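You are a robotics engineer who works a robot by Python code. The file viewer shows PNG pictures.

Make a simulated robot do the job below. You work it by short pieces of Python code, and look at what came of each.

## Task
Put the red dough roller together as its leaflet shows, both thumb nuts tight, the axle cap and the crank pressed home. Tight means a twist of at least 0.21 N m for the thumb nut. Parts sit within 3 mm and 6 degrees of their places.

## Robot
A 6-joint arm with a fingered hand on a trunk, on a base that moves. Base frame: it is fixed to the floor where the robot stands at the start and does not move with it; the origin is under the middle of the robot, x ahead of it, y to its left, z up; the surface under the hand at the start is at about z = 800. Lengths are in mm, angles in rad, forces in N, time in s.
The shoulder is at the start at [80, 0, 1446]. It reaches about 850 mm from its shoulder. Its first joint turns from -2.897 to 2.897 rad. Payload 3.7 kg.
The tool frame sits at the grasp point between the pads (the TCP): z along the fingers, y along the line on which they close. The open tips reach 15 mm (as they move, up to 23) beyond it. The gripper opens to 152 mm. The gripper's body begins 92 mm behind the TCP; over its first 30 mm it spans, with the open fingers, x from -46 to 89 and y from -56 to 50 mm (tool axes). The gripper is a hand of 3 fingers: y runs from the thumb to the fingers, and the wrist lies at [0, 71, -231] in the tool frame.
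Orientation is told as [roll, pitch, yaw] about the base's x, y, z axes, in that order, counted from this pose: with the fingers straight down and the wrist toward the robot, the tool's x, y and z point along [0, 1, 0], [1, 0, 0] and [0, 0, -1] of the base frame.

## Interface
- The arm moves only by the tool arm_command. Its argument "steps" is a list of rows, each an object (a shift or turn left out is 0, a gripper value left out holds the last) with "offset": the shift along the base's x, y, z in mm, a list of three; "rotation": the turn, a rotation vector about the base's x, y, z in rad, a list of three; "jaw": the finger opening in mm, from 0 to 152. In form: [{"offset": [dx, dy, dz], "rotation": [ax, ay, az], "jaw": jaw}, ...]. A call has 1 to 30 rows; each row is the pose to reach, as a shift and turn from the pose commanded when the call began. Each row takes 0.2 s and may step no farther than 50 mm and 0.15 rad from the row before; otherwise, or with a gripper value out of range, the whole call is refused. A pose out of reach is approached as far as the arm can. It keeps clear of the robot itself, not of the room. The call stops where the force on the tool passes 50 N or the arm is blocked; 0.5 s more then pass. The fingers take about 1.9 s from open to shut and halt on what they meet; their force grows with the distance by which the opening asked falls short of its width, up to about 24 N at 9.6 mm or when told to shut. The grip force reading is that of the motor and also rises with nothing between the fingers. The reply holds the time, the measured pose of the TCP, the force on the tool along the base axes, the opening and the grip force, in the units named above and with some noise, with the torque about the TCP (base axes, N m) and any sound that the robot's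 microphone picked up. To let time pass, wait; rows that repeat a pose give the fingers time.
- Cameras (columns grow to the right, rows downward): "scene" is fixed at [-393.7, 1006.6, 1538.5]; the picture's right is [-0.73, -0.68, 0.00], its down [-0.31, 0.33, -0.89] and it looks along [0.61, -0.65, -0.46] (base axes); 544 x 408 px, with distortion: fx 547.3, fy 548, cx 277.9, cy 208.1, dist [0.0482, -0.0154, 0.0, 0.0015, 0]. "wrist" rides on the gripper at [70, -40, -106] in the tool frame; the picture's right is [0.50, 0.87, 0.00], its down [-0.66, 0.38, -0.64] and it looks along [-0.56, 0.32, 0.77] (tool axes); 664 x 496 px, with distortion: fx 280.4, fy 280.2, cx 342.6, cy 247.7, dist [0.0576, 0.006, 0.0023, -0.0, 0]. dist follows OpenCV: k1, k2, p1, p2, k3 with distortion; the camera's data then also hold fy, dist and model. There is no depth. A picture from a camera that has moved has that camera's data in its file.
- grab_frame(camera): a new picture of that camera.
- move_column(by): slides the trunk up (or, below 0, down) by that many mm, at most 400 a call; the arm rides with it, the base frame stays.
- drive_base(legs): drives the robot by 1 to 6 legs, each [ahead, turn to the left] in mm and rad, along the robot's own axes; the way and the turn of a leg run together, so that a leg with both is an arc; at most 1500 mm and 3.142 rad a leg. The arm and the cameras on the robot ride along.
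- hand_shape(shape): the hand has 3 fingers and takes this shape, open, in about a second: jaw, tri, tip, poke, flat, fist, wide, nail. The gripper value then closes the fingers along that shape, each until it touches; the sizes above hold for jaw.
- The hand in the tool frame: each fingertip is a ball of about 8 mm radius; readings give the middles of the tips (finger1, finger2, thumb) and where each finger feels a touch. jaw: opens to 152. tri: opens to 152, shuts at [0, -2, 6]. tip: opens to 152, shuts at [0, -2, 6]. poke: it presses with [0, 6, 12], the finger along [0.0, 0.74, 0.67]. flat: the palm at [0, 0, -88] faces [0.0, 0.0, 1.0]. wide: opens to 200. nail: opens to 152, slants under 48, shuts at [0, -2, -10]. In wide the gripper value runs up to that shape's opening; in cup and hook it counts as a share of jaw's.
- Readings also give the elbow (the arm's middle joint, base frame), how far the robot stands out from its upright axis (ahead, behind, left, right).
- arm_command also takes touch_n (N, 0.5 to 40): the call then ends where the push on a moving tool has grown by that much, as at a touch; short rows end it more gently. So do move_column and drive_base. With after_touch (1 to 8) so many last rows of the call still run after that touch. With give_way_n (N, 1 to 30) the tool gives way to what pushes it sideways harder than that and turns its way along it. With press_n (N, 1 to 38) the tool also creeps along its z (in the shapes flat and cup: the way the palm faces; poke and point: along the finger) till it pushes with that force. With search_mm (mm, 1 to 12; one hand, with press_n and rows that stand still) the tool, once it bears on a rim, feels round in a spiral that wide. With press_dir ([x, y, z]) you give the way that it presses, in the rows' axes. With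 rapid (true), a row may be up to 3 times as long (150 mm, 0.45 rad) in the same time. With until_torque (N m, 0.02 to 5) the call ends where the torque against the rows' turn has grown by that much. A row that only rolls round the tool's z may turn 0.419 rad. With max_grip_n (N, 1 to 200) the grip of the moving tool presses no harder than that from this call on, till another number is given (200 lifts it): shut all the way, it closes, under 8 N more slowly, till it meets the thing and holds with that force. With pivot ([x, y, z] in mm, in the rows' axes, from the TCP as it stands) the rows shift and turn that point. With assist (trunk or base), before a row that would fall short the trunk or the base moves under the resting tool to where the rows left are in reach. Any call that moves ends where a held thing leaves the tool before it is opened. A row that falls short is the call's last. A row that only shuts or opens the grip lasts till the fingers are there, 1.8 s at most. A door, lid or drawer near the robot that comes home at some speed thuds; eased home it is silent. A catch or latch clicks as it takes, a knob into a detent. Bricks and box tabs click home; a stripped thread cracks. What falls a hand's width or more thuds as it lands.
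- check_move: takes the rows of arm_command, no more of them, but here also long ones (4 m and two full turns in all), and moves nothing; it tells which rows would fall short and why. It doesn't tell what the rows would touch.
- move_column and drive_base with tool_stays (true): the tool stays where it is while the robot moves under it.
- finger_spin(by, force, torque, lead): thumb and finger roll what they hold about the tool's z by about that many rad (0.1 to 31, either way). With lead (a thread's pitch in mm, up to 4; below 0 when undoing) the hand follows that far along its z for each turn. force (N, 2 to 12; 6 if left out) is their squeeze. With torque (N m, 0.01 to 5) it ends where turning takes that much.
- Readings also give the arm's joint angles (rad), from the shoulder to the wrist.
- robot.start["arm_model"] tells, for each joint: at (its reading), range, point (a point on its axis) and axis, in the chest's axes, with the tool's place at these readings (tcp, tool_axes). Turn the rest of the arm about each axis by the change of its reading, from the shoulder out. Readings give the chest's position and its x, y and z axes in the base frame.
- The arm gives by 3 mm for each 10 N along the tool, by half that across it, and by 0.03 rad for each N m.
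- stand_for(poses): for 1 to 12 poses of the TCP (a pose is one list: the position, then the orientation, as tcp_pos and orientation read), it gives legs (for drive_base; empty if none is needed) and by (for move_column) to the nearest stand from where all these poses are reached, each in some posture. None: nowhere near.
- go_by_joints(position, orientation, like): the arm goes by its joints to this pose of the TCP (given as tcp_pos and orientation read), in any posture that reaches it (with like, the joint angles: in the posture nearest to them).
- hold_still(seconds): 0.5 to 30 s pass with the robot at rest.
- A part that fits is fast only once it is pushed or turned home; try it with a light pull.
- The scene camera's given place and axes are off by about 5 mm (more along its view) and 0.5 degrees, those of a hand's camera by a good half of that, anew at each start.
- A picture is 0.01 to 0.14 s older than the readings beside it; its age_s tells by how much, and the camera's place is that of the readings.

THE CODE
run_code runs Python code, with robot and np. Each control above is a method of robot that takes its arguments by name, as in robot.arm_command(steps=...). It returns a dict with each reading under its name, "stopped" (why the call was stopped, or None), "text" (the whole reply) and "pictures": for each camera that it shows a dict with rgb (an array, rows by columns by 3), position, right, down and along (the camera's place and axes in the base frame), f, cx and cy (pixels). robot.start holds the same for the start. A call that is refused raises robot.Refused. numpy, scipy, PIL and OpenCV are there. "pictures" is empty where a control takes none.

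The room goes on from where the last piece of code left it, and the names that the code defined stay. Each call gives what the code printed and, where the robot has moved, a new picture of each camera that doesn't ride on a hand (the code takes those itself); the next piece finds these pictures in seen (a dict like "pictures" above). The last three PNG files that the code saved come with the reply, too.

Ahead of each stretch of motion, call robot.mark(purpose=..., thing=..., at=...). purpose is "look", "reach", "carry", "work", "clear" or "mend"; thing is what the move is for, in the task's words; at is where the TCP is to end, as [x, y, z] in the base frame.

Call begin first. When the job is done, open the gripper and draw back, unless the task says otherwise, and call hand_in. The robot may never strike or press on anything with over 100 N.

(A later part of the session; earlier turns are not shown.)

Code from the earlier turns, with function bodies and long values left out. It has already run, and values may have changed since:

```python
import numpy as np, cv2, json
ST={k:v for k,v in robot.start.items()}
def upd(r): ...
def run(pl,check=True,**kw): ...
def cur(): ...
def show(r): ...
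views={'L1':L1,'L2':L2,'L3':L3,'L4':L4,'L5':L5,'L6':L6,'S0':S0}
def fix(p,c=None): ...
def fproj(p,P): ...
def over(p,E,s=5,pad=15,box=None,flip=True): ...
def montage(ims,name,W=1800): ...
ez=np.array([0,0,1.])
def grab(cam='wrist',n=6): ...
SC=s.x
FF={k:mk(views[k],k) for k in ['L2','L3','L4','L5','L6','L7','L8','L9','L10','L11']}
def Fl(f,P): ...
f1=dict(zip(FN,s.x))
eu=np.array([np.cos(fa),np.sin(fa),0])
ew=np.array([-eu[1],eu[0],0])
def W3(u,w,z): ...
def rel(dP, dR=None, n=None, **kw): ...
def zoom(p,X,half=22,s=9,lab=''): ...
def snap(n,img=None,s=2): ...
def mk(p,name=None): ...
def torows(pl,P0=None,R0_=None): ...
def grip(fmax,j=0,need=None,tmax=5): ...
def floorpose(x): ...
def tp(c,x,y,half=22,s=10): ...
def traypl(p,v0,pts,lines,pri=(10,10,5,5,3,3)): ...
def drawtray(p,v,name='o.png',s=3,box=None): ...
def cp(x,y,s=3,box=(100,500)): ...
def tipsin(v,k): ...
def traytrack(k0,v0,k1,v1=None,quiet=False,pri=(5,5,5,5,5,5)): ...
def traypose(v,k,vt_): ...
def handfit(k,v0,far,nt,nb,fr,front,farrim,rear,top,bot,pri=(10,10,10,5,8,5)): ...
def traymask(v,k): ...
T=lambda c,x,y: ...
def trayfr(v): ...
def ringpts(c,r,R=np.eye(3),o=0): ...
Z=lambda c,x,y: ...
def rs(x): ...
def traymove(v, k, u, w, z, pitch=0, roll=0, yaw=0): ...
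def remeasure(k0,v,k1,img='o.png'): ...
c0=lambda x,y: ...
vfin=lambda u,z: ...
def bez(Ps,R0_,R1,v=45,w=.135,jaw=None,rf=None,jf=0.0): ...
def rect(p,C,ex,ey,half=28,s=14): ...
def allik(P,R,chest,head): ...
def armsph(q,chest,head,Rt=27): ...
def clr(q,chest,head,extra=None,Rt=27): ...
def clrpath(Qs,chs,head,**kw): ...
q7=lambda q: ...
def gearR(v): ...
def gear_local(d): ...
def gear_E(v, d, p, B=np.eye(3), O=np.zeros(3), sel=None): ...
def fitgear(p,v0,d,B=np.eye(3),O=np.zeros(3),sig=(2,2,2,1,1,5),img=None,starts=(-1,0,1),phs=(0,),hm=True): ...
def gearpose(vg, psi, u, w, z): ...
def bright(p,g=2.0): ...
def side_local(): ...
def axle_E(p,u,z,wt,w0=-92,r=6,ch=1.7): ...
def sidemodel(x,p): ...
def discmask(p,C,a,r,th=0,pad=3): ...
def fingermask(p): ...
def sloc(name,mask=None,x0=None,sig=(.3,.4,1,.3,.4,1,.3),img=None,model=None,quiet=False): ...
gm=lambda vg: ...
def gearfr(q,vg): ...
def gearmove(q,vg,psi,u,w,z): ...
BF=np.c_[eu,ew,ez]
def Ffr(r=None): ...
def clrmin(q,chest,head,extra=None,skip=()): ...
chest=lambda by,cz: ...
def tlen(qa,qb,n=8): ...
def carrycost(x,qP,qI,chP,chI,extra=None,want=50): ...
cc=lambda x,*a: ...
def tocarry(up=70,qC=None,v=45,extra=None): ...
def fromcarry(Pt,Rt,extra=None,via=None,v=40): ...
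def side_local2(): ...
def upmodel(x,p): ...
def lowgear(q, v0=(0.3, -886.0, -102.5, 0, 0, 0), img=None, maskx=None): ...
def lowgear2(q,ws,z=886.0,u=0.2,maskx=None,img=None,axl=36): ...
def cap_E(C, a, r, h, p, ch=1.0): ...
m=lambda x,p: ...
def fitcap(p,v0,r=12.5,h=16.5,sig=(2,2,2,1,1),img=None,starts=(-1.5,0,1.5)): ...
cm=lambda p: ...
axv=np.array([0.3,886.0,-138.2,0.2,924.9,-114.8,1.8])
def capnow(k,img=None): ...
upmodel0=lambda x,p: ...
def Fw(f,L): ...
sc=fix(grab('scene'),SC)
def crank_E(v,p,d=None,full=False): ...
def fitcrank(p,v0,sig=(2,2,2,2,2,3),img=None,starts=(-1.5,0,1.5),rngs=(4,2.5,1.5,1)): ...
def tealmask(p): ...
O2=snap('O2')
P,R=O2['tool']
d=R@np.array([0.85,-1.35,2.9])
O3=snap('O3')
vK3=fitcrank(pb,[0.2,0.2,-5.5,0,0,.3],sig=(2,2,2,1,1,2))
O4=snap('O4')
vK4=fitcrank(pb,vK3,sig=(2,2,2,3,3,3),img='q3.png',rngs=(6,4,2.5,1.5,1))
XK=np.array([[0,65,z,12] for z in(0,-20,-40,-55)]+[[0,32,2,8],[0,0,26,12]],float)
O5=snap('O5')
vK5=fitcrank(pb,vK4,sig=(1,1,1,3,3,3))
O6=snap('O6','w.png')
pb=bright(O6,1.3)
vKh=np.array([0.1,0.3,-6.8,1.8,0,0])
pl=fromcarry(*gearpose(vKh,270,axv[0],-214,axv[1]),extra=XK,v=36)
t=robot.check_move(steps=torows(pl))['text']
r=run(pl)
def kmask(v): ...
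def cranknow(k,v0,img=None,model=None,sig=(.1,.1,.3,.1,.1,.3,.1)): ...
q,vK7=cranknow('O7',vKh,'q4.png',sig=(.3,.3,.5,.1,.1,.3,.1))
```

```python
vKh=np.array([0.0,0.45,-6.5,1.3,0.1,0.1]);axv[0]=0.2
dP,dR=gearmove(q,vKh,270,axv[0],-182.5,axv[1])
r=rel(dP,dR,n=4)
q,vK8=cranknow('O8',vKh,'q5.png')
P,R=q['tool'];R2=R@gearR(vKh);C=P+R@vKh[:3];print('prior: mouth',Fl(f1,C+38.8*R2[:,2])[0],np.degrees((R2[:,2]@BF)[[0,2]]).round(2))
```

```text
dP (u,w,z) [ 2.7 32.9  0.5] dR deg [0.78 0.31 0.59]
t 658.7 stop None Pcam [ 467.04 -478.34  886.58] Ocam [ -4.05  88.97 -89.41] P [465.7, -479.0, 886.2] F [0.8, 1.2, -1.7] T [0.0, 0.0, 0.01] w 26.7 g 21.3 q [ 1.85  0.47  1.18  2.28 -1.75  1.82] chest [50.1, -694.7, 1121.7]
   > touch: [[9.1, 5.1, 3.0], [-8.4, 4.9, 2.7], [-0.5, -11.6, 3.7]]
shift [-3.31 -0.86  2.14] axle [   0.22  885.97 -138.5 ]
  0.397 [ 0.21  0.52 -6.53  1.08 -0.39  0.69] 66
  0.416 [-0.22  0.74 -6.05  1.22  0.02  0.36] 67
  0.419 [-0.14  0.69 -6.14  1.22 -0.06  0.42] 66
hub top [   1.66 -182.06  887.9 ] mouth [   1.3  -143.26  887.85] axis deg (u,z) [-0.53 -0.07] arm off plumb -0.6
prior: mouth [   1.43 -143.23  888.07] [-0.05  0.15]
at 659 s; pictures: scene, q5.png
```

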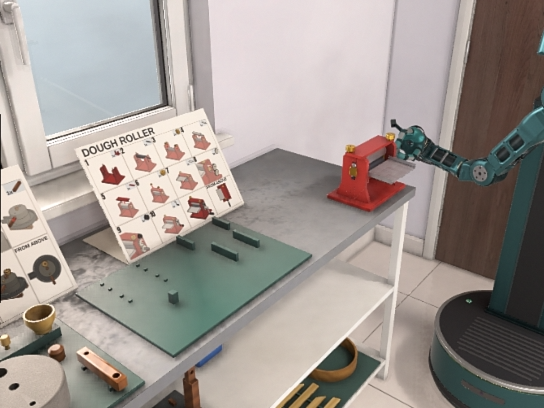

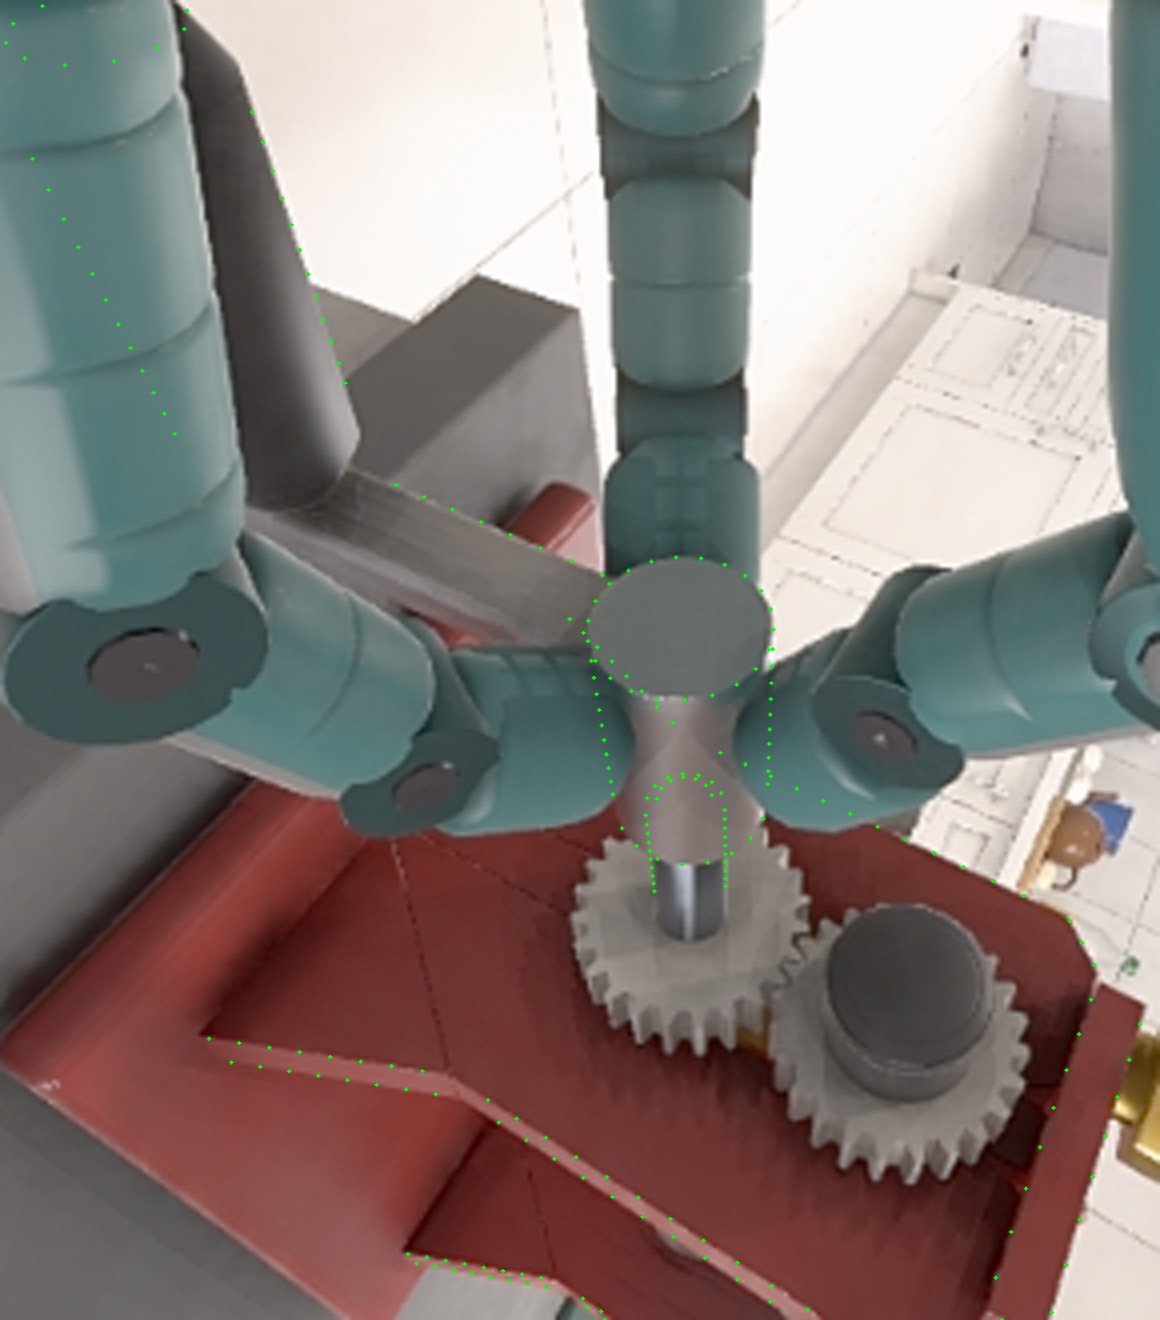

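```python
c=-1.1*eu-1.8*ez
rows=[{'offset':(c+ew*d).tolist()} for d in(1,3,5,8,12,16,20)]
r=robot.arm_command(steps=rows,touch_n=5);show(r);Ffr()
q,vK9=cranknow('O9',vKh,'q6.png')
```

```text
t 660.5 stop None Pcam [ 463.67 -458.11  884.17] Ocam [ -3.41  89.02 -88.85] P [462.1, -459.0, 883.1] F [0.5, -0.7, 0.1] T [0.06, 0.04, -0.05] w 26.8 g 21.0 q [ 1.81  0.45  1.21  2.28 -1.71  1.8 ] chest [50.0, -694.8, 1121.7]
   > touch: [[9.8, 4.7, 1.9], [-9.1, 4.4, 3.1], [-0.1, -12.1, 3.9]]
F (u,w,z) [ 0.4 -0.7  0.1] T [ 0.06  0.04 -0.05]
shift [-2.89 -1.43  1.87] axle [   0.2  886.  -138.5]
  0.416 [ 0.11  0.61 -6.53  2.49  0.41  0.56] 65
  0.422 [ 0.13  0.57 -6.57  2.47  0.4   0.55] 65
  0.442 [ 0.58  0.21 -7.24  2.14  0.29  0.61] 63
hub top [  -0.09 -162.27  885.21] mouth [   0.09 -123.48  886.19] axis deg (u,z) [0.26 1.45] arm off plumb -0.4
at 661 s; pictures: scene, q6.png
```

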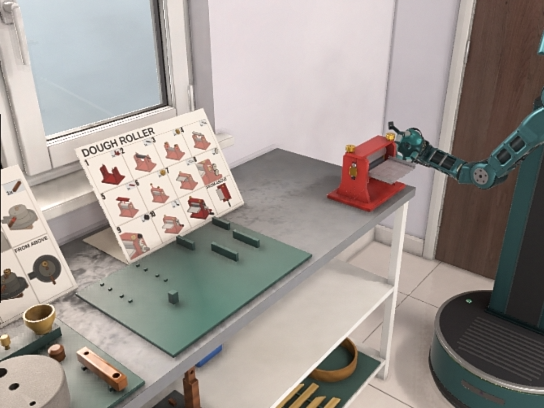

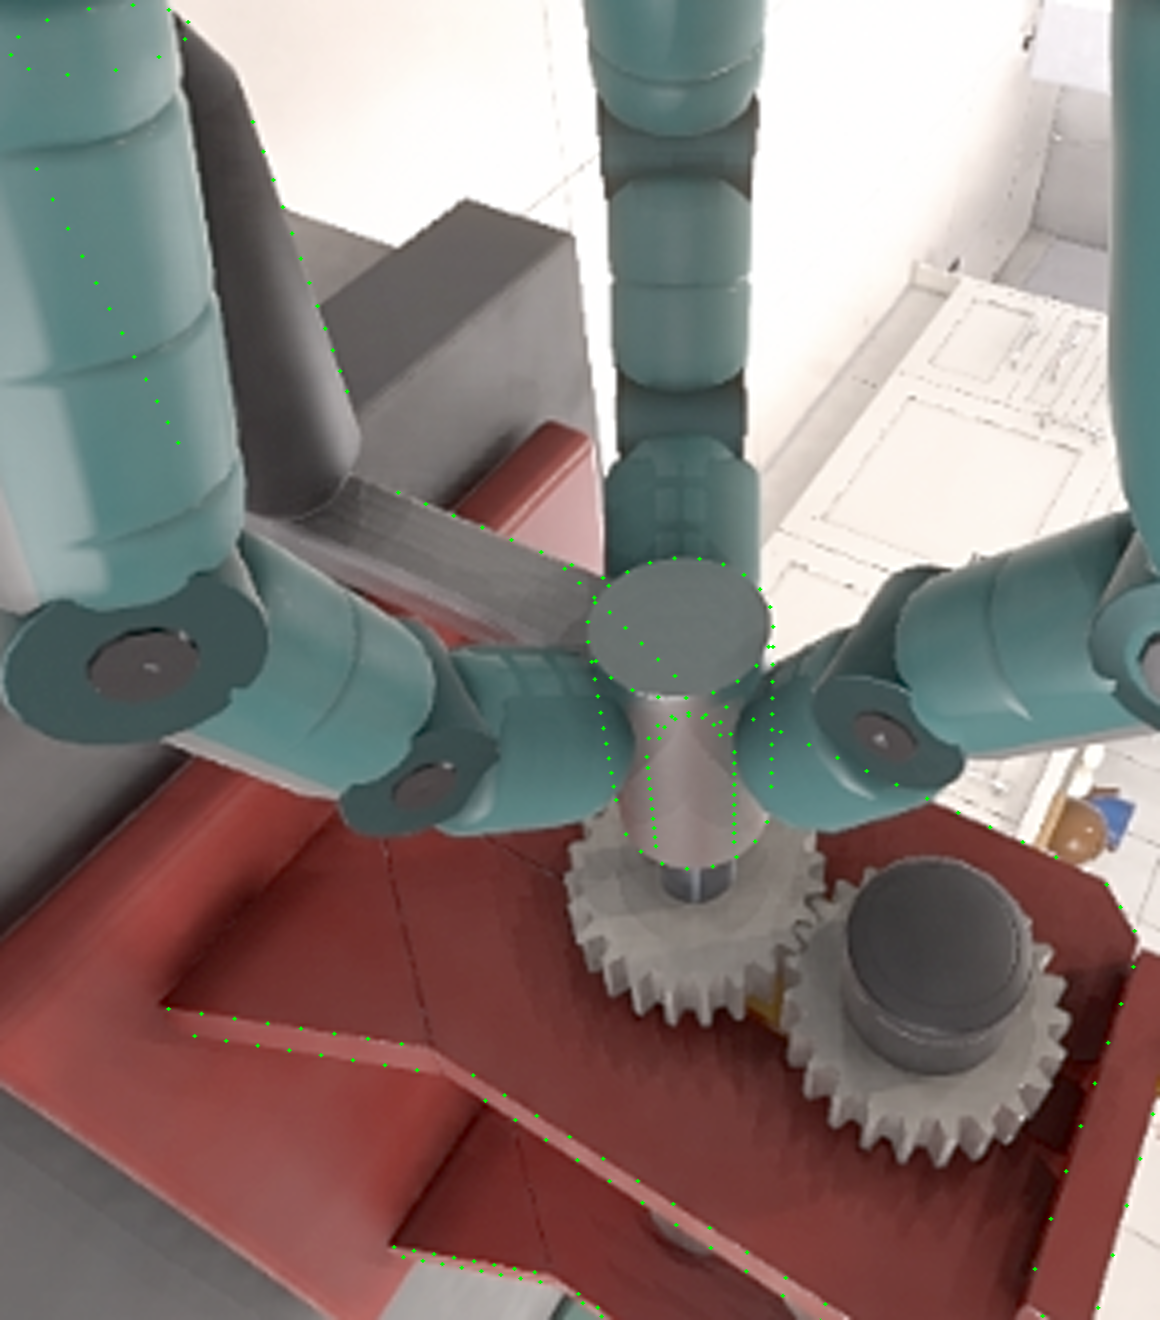

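```python
c=0.2*eu+0.8*ez
rows=[{'offset':(c+ew*d).tolist()} for d in(3,7,11,15,18,20,22,24,26)]
r=robot.arm_command(steps=rows,touch_n=7);show(r);Ffr()
q,vK10=cranknow('O10',vKh,'q7.png')
```

```text
t 663.0 stop stopped in row 9: the force on the tool changed by as much as was asked; the commanded pose now lies on the row's line, as far along as the tool got Pcam [ 461.64 -438.58  886.59] Ocam [ -9.96  89.12 -95.36] P [461.4, -440.6, 884.1] F [0.1, -4.3, -0.9] T [0.04, 0.04, -0.02] w 26.9 g 21.5 q [ 1.76  0.43  1.23  2.27 -1.67  1.78] chest [48.6, -694.5, 1121.6]
   > touch: [[9.0, 5.1, 3.3], [-9.4, 5.1, 3.4], [0.7, -11.7, 4.4]]
   > heard: snap
   > stopped in row 9: the force on the tool changed by as much as was asked; the commanded pose now lies on the row's line, as far along as the tool got
F (u,w,z) [-0.2 -4.3 -0.9] T [ 0.04  0.04 -0.02]
shift [-1.87 -0.81  0.22] axle [   0.2  886.  -138.5]
  0.410 [-0.22  0.58 -6.64  1.13  0.04  0.58] 65
  0.412 [-0.49  0.73 -6.31  1.28  0.24  0.43] 65
  0.413 [-0.46  0.71 -6.34  1.26  0.17  0.49] 65
hub top [   0.1  -142.24  885.8 ] mouth [   0.02 -103.44  885.9 ] axis deg (u,z) [-0.13  0.16] arm off plumb -0.5
at 663 s; pictures: scene, q7.png
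```

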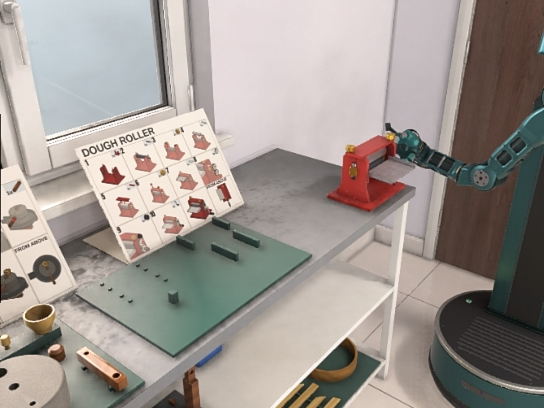

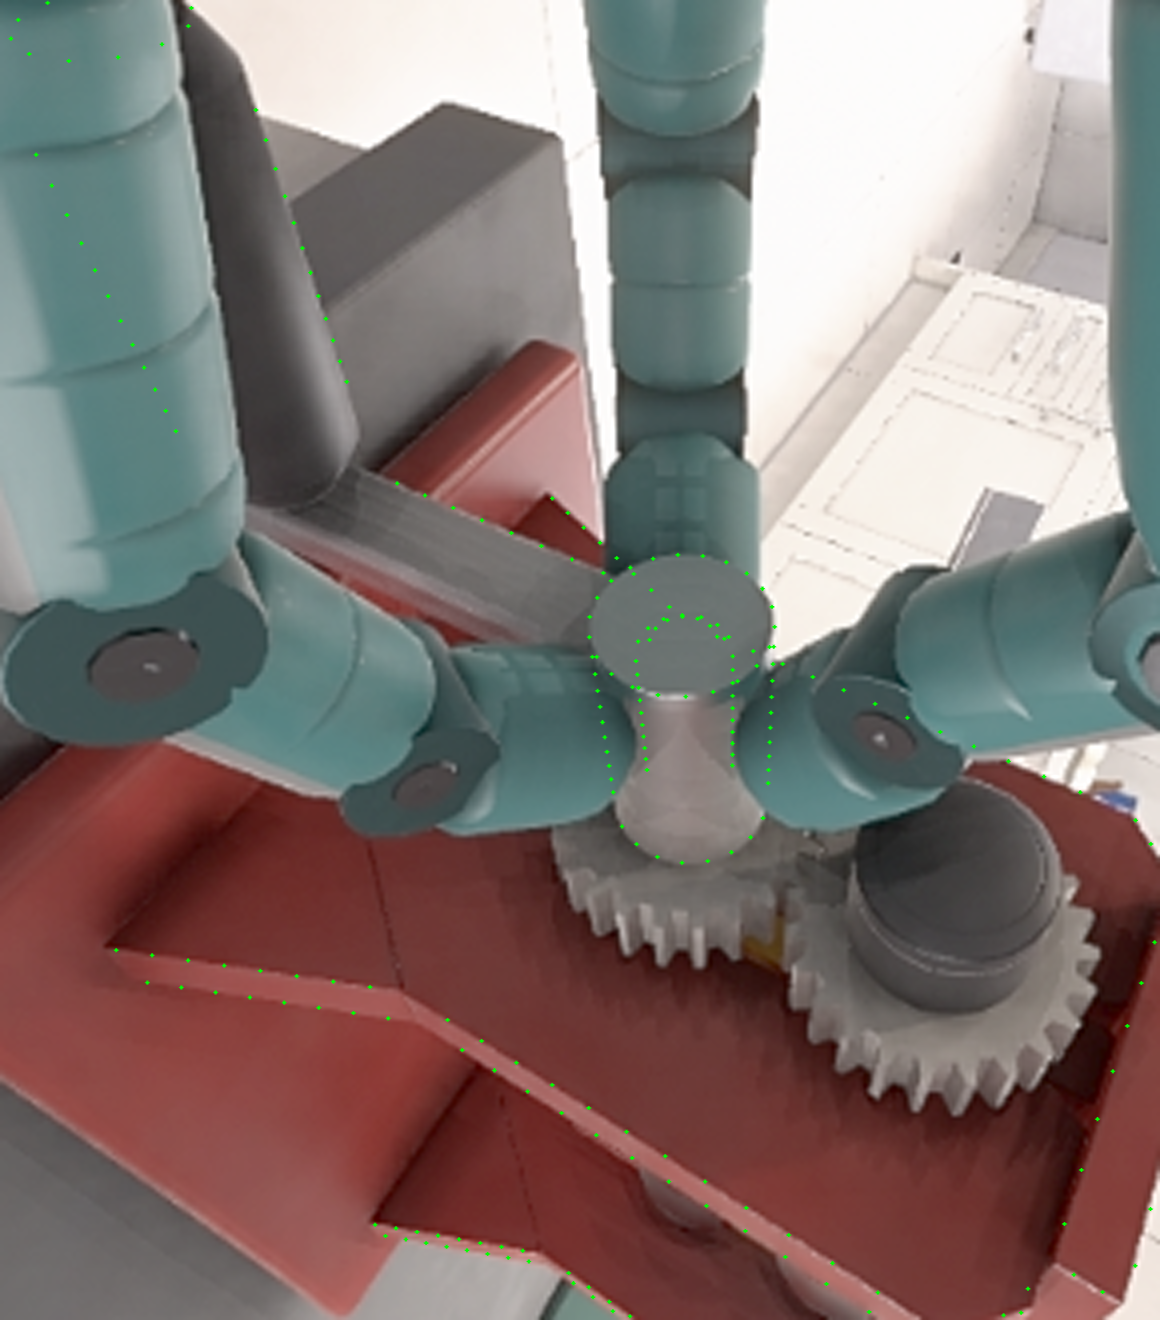

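```python
robot.mark(purpose='work',thing='crank',at=(cur()[0]-2*ew).round(1).tolist())
r=robot.arm_command(steps=[{'offset':(-ew*d).tolist()} for d in(2,4,6,7.5,9,10,10)],touch_n=8);show(r);Ffr()
q,vK11=cranknow('O11',vKh)
```

```text
t 664.6 stop stopped in row 6: the force on the tool changed by as much as was asked; the commanded pose now lies on the row's line, as far along as the tool got Pcam [ 462.57 -443.39  885.11] Ocam [ -8.    89.04 -93.29] P [462.1, -443.7, 885.3] F [0.2, -0.7, -2.0] T [0.0, -0.01, -0.03] w 26.7 g 20.3 q [ 1.78  0.44  1.23  2.27 -1.68  1.79] chest [50.9, -693.5, 1120.8]
   > touch: [[8.9, 5.9, 2.8], [-9.4, 5.4, 2.7], [-0.3, -12.1, 4.0]]
   > heard: pop
   > stopped in row 6: the force on the tool changed by as much as was asked; the commanded pose now lies on the row's line, as far along as the tool got
F (u,w,z) [ 0.1 -0.7 -2. ] T [-0.   -0.01 -0.03]
shift [-2.22 -0.99  2.38] axle [   0.2  886.  -138.5]
  0.398 [-0.25  0.63 -6.27  1.25  0.1   0.43] 64
  0.398 [-0.23  0.62 -6.29  1.27  0.09  0.45] 64
  0.402 [-0.26  0.63 -6.26  1.24  0.11  0.42] 64
hub top [   0.43 -146.83  886.37] mouth [   0.38 -108.03  886.44] axis deg (u,z) [-0.08  0.11] arm off plumb -0.4
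at 665 s; pictures: scene
```

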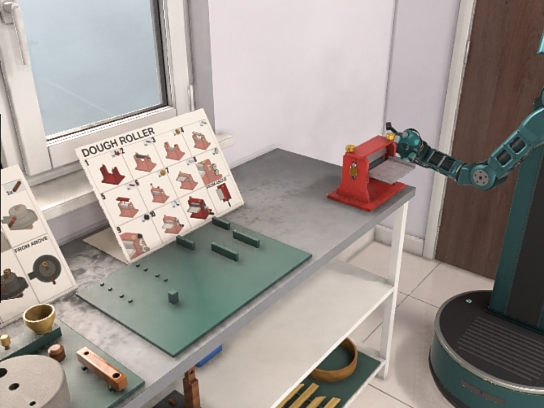

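```python
robot.mark(purpose='mend',thing='crank',at=(cur()[0]+4.6*ew).round(1).tolist())
r=robot.arm_command(steps=[{'offset':(ew*d).tolist()} for d in(2,4,6,8,10,12,12)],touch_n=12);show(r);Ffr()
q,vK12=cranknow('O12',vKh,'q8.png')
```

```text
t 666.6 stop stopped in row 7: the force on the tool changed by as much as was asked; the commanded pose now lies on the row's line, as far along as the tool got Pcam [ 462.03 -438.05  885.81] Ocam [ -6.91  89.   -92.4 ] P [461.5, -438.5, 883.6] F [0.3, -4.8, -1.6] T [0.07, 0.0, -0.02] w 27.3 g 21.4 q [ 1.76  0.43  1.23  2.27 -1.67  1.78] chest [49.7, -695.7, 1122.4]
   > touch: [[9.5, 4.2, 2.1], [-9.2, 4.9, 3.5], [-0.1, -11.8, 3.8]]
   > stopped in row 7: the force on the tool changed by as much as was asked; the commanded pose now lies on the row's line, as far along as the tool got
F (u,w,z) [-0.  -4.8 -1.6] T [ 0.07 -0.01 -0.02]
shift [-1.67 -0.38  0.81] axle [   0.2  886.  -138.5]
  0.395 [ 0.04  0.17 -7.49  0.72 -0.17  0.36] 67
  0.402 [-0.02  0.22 -7.39  0.71 -0.18  0.34] 67
  0.436 [-0.53  0.62 -6.63  1.05 -0.    0.34] 65
hub top [   0.85 -142.17  886.3 ] mouth [   0.63 -103.37  886.12] axis deg (u,z) [-0.32 -0.27] arm off plumb -0.3
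at 667 s; pictures: scene, q8.png
```

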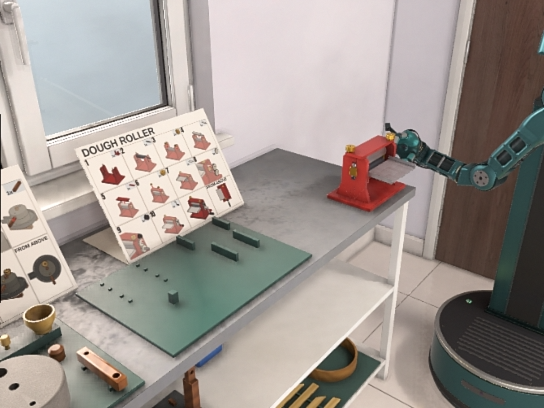

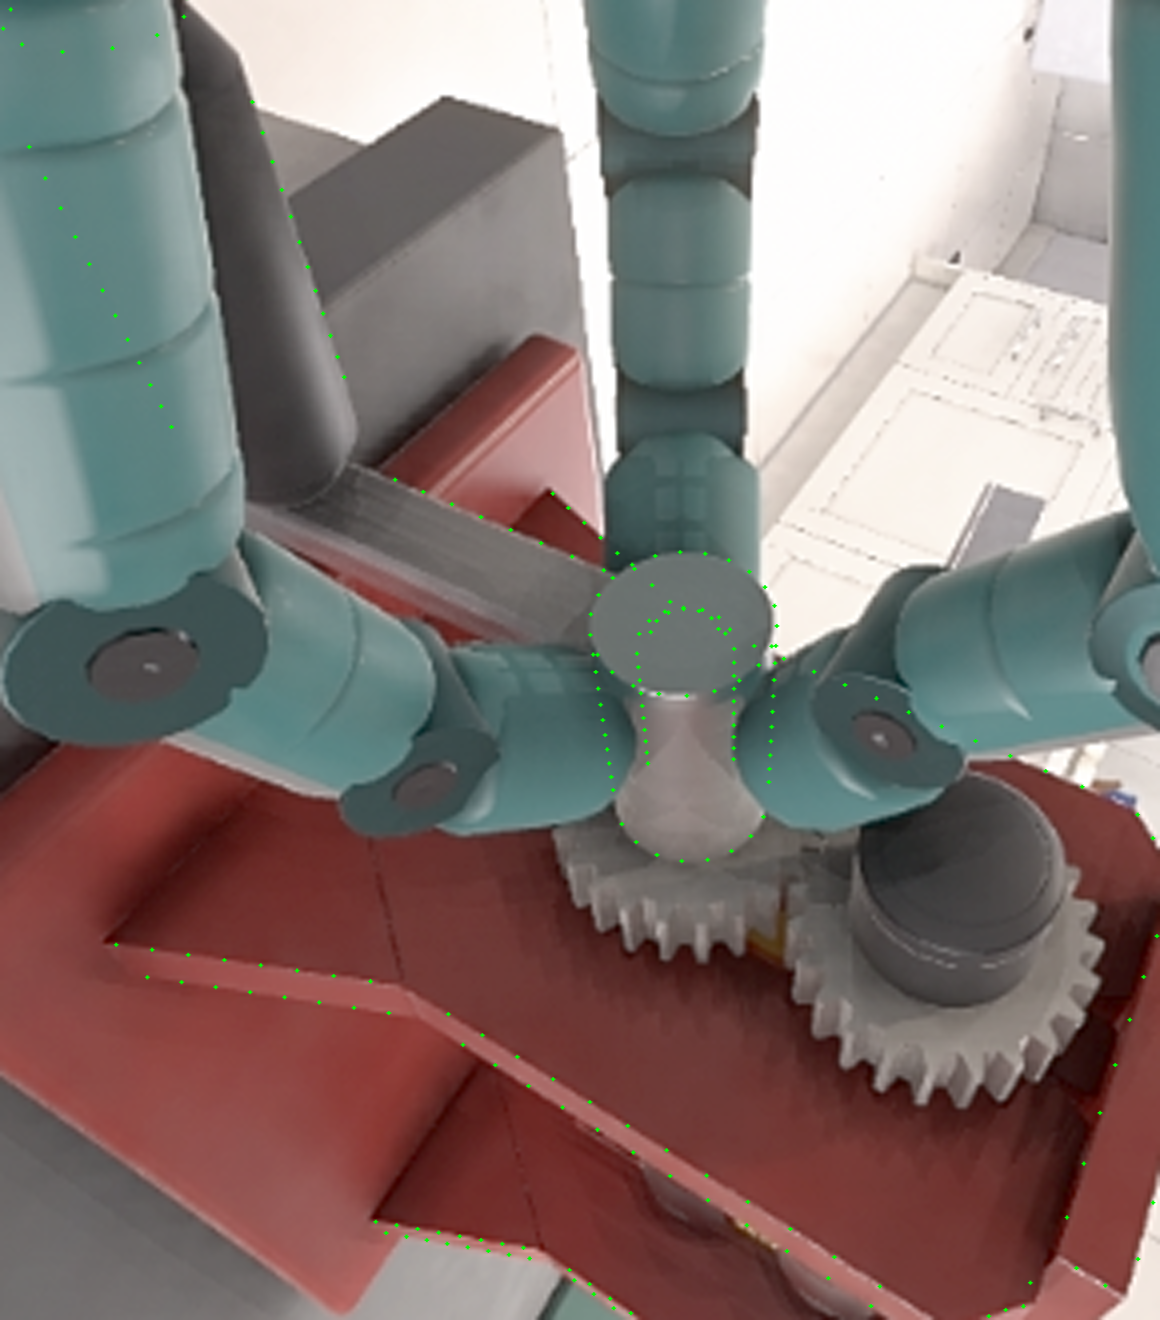

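```python
r=robot.arm_command(steps=[{}]*7,press_n=17);show(r);Ffr()
q,vK13=cranknow('O13',vKh,'q9.png')
```

```text
t 668.1 stop None Pcam [ 461.65 -435.24  885.51] Ocam [-13.6   89.22 -99.2 ] P [461.4, -436.0, 883.9] F [0.1, -17.1, -3.1] T [0.05, -0.01, 0.03] w 27.3 g 20.8 q [ 1.76  0.43  1.24  2.27 -1.66  1.77] chest [50.6, -696.6, 1121.4]
   > mean force: [-0.04, -13.48, -2.61]
   > touch: [[8.9, 4.9, 3.5], [-9.3, 5.5, 2.8], [-0.4, -12.6, 4.4]]
F (u,w,z) [ -1.1 -17.1  -3.1] T [ 0.05 -0.01  0.03]
shift [-1.36 -1.99  1.37] axle [   0.2  886.  -138.5]
  0.421 [-0.4   0.71 -7.95  0.98 -0.21  0.25] 64
  0.436 [-0.95  1.03 -7.21  1.19  0.22 -0.14] 65
  0.436 [-1.53  1.45 -6.44  1.8   0.47 -0.28] 63
hub top [   0.52 -141.39  885.91] mouth [   0.39 -102.59  886.02] axis deg (u,z) [-0.2   0.17] arm off plumb -0.2
at 668 s; pictures: scene, q9.png
```

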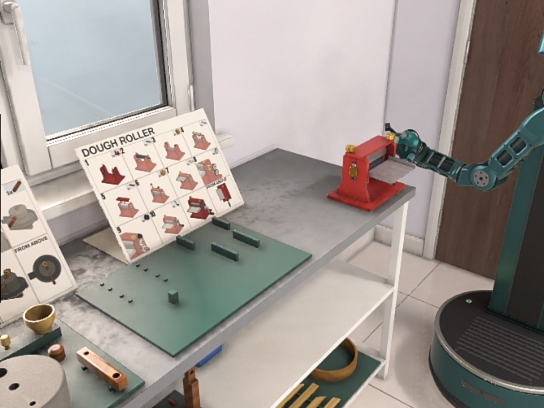

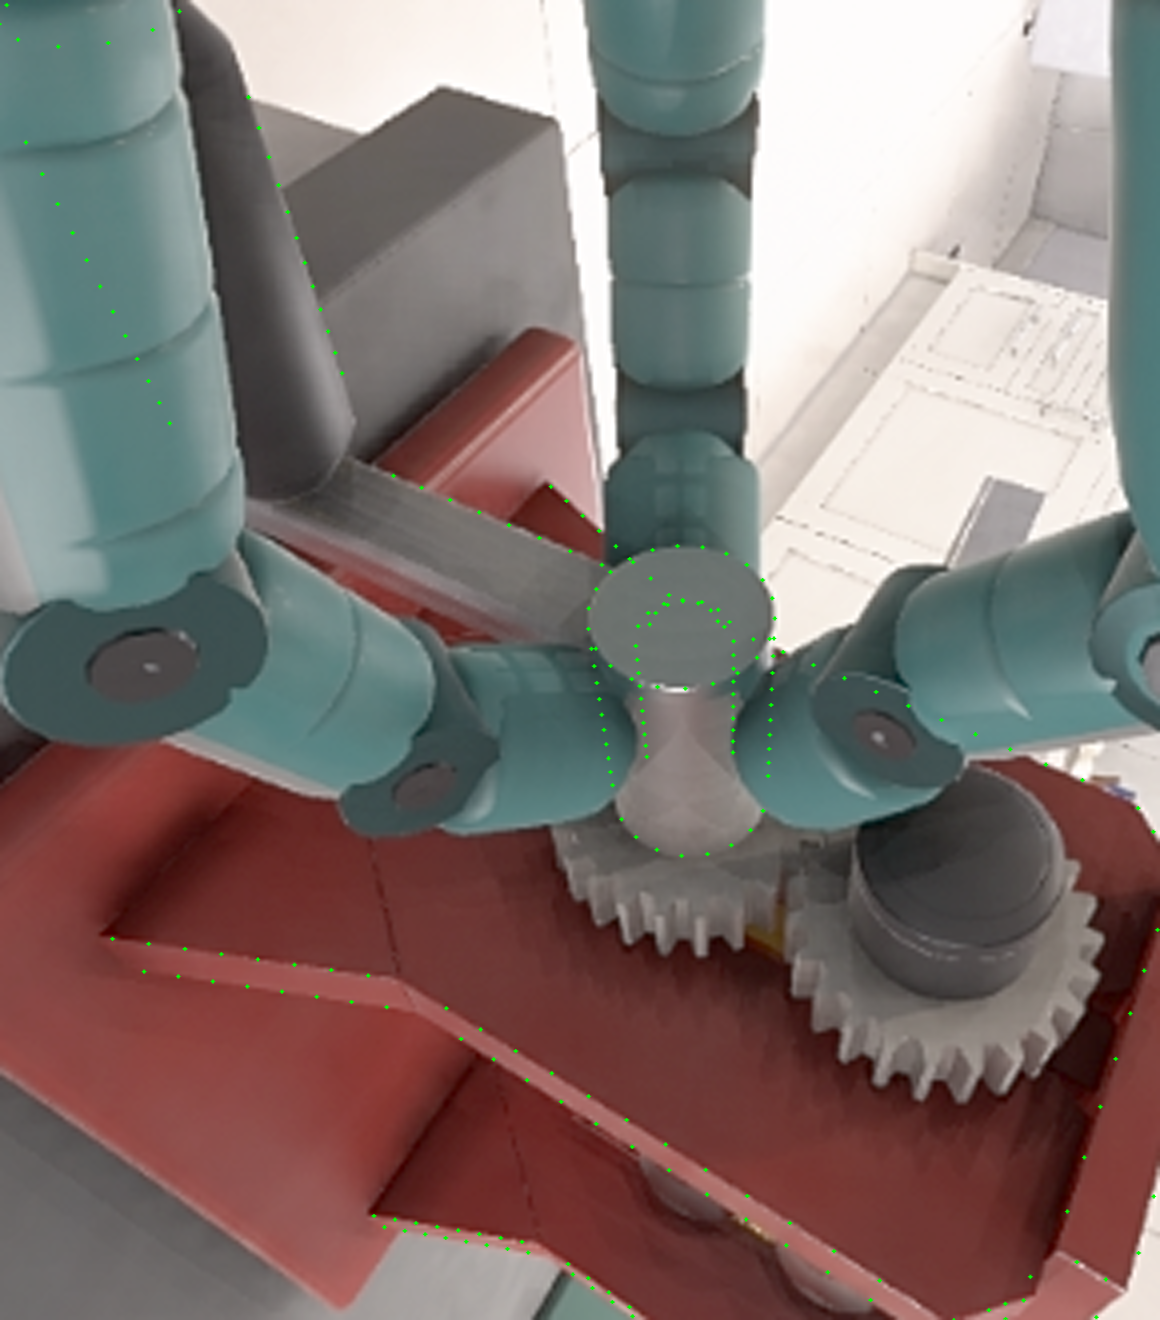

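```python
sc2=fix(grab('scene',n=16),SC)
X=W3(0,97,900)
a_=zoom(sc,X,half=13,s=22,lab='t636');b_=zoom(sc2,X,half=13,s=22,lab='now')
g=sc2['rgb'].astype(float).mean()/sc['rgb'].astype(float).mean()
d_=np.clip(128+4*(b_.astype(float)-a_*g),0,255).astype(np.uint8)
ims=[a_,b_,d_]
for k in('O9','O10','O11','O12','O13'):
    p=FF[k];im=rect(dict(p,rgb=bright(dict(rgb=p['rgb0']),2.0)['rgb']),W3(12,74,905),eu,ez,half=42,s=7)
    for z in(886,924.9): cv2.circle(im,(int(294-84),int(294-7*(z-905))),int(18*7),(0,255,0),1)
    cv2.putText(im,k,(3,14),0,.5,(255,255,0),1);ims.append(im)
montage(ims,'r1.png',1800)
```

```text
at 668 s; pictures: r1.png
```

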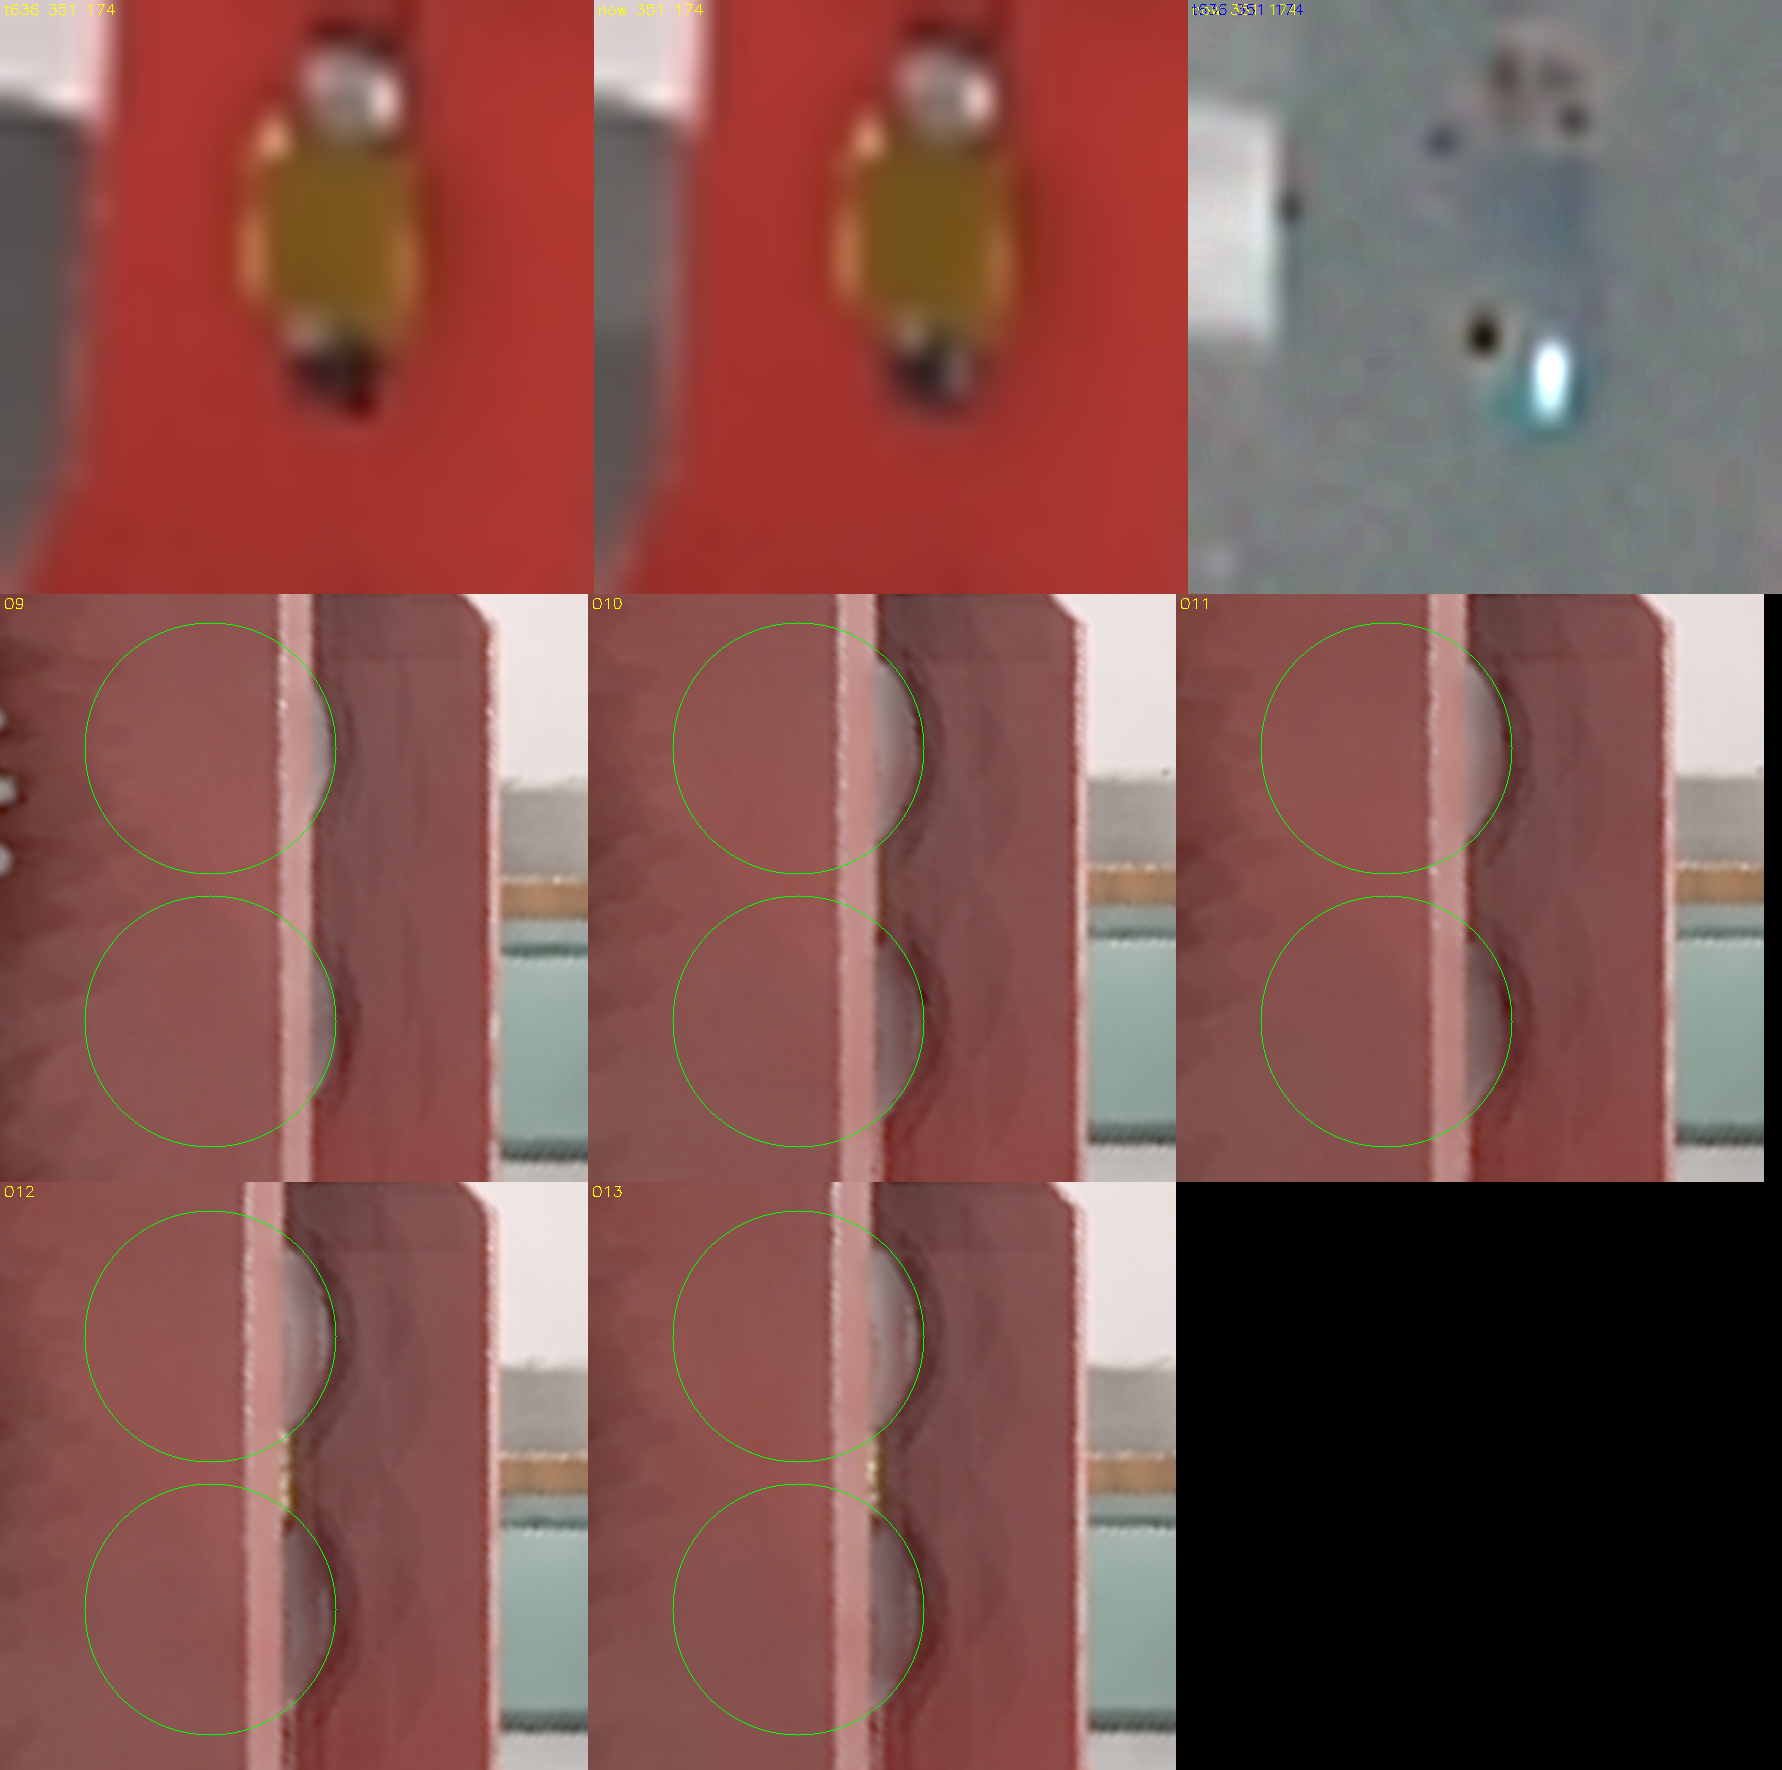

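```python
def stepback(d,n=3):
    r=robot.arm_command(steps=([{'offset':(-ew*d*.5).tolist()}] if d>3 else [])+[{'offset':(-ew*d).tolist()}]*n);upd(r)
    P,R=cur();print('t',r['time_s'],'w %.1f'%Fl(f1,P)[0][1],'%.1f'%Fl(f1,r['tcp_pos'])[0][1],'F',(np.array(r['contact_force'])@BF).round(1),[l for l in r['text'].split('\n') if l.startswith(('mean','heard'))]);return r
r=stepback(10.5)
mf=lambda r:np.array(r.get('mean force',r['contact_force']))@ew
for i in range(4):
    r=stepback(1.5,4)
    if mf(r)>1.6 or 'heard' in r: break
q,vK14=cranknow('O14',vKh,'r2.png')
```

```text
t 669.0 w -134.4 -135.4 F [ 0.5 -0.9 -0.8] ['mean force: [0.54, -1.78, -1.54]']
t 670.3 w -136.8 -136.7 F [-0.3  0.  -2.6] ['mean force: [-0.47, 0.33, -2.17]']
t 671.2 w -138.3 -138.5 F [-1.8  0.1 -3.3] ['mean force: [-1.5, 1.04, -3.56]']
t 672.1 w -140.7 -140.7 F [-1.1  1.8 -3.4] ['mean force: [-2.07, 0.87, -2.39]']
t 673.0 w -141.5 -142.8 F [-1.3  0.6 -0.4] ['mean force: [-0.57, 0.21, -1.38]']
shift [-1.9  -0.96  2.42] axle [   0.2  886.  -138.5]
  0.408 [ 0.06  0.61 -6.87  1.8  -0.46  0.53] 65
  0.408 [ 0.01  0.63 -6.81  1.75 -0.42  0.47] 67
  0.414 [ 0.01  0.61 -6.83  1.76 -0.43  0.47] 66
hub top [   1.04 -148.69  885.81] mouth [   0.68 -109.9   886.4 ] axis deg (u,z) [-0.53  0.87] arm off plumb -0.5
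at 673 s; pictures: scene, r2.png
```

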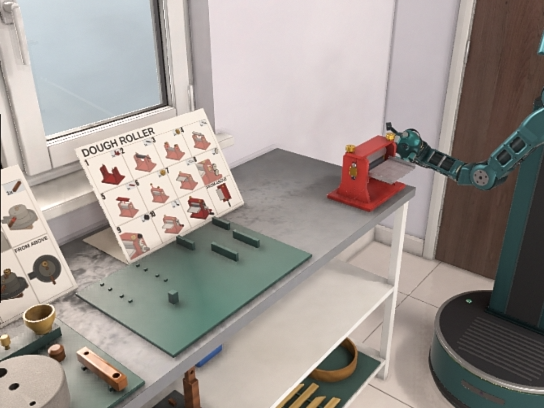

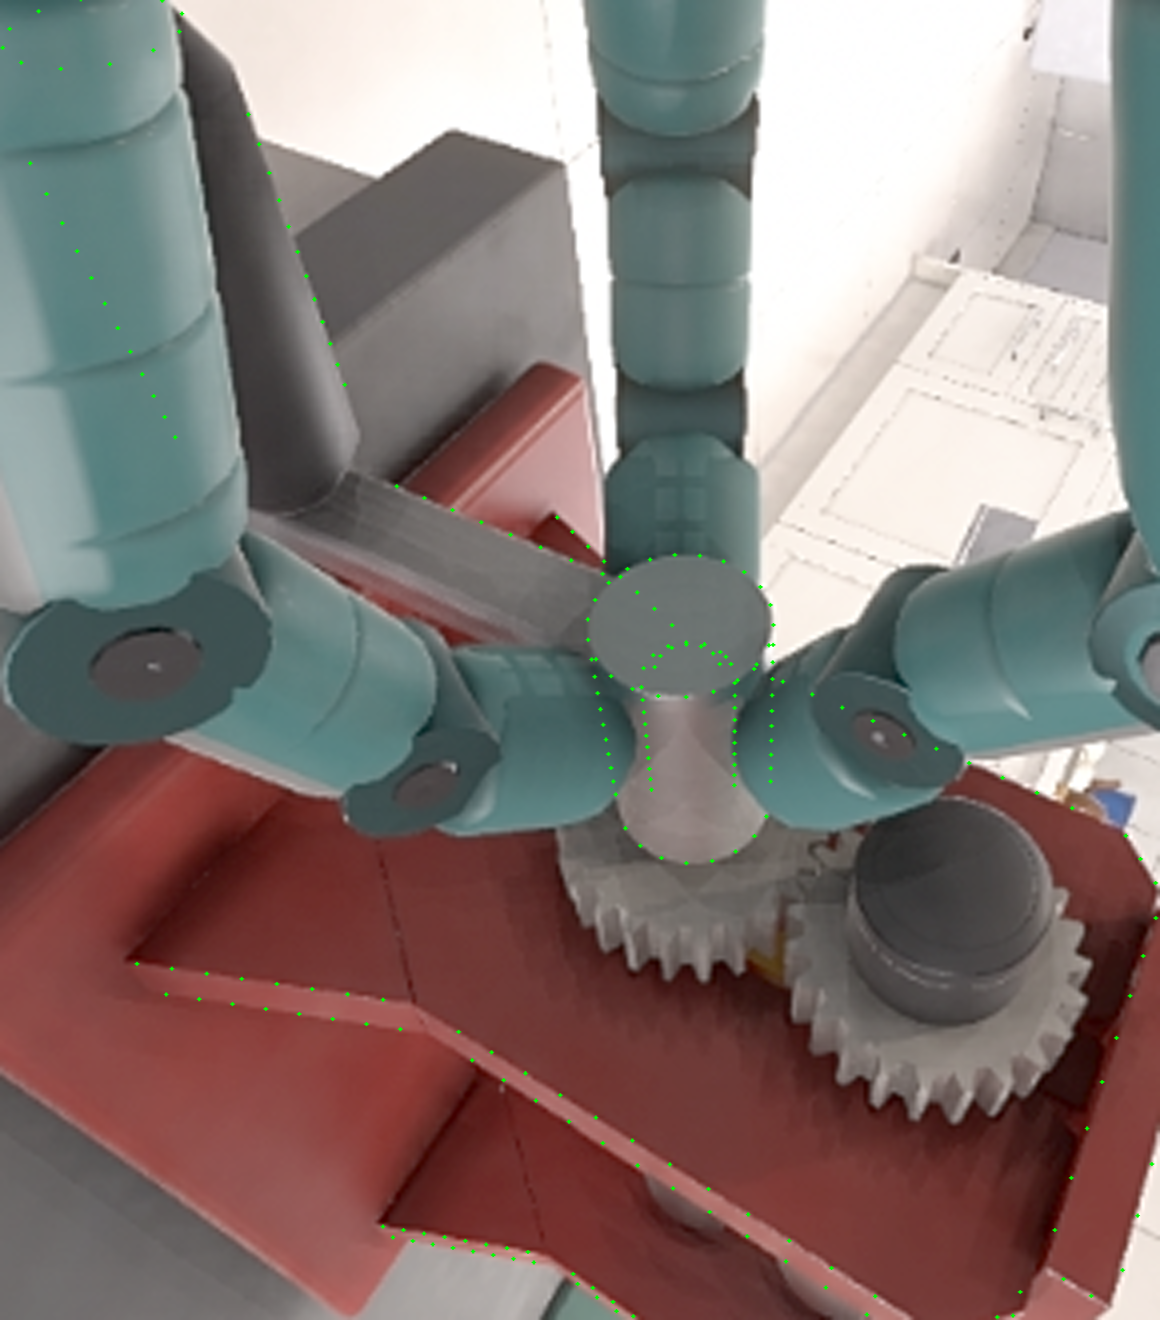

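```python
def axind():
    s=fix(grab('scene',n=12),SC);im=s['rgb'].astype(float);uv=np.round(fproj(s,W3(0,97,900))[0]).astype(int)
    f_=lambda I:(I[uv[1]+3:uv[1]+6,uv[0]+3,1].mean())/I[uv[1]+8:uv[1]+12,uv[0]-6:uv[0]+6,0].mean()
    print('indicator outer %.3f inner %.3f now %.3f'%(f_(sc['rgb'].astype(float)),f_(sc2['rgb'].astype(float)),f_(im)));return s
s3=axind()
r=robot.arm_command(steps=[{'offset':(-ew*d+z*ez).tolist()} for d,z in((2,.6),(4.5,.6),(7,0),(7,0),(7,0))]);show(r);Ffr()
s4=axind();q,vK15=cranknow('O15',vKh)
X=W3(0,97,900);montage([zoom(s_,X,half=10,s=18,lab=l) for s_,l in((sc,'outer'),(sc2,'inner'),(s3,'s3'),(s4,'s4'))],'r3.png')
```

```text
indicator outer 0.149 inner 0.400 now 0.396
t 674.1 stop None Pcam [ 464.97 -451.79  884.54] Ocam [ -5.57  89.15 -91.02] P [464.5, -452.6, 884.6] F [-1.6, -0.1, -1.0] T [0.04, 0.0, -0.02] w 26.7 g 21.0 q [ 1.79  0.44  1.21  2.28 -1.7   1.79] chest [49.3, -694.0, 1122.2]
   > mean force: [-1.2, 0.42, -1.45]
   > touch: [[8.8, 4.8, 3.3], [-9.0, 5.5, 3.0], [0.0, -12.6, 4.0]]
F (u,w,z) [-1.6  0.  -1. ] T [ 0.04 -0.   -0.02]
indicator outer 0.149 inner 0.400 now 0.376
shift [-3.46 -0.52  2.42] axle [   0.2  886.  -138.5]
  0.417 [-0.36  0.88 -6.3   2.03 -0.6   0.18] 64
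  0.419 [-0.24  0.81 -6.46  2.08 -0.65  0.26] 65
  0.427 [-0.01  0.61 -6.79  1.67 -0.73  0.23] 65
hub top [   0.79 -154.87  885.71] mouth [   0.35 -116.08  886.41] axis deg (u,z) [-0.66  1.03] arm off plumb -0.1
at 674 s; pictures: scene, r3.png
```

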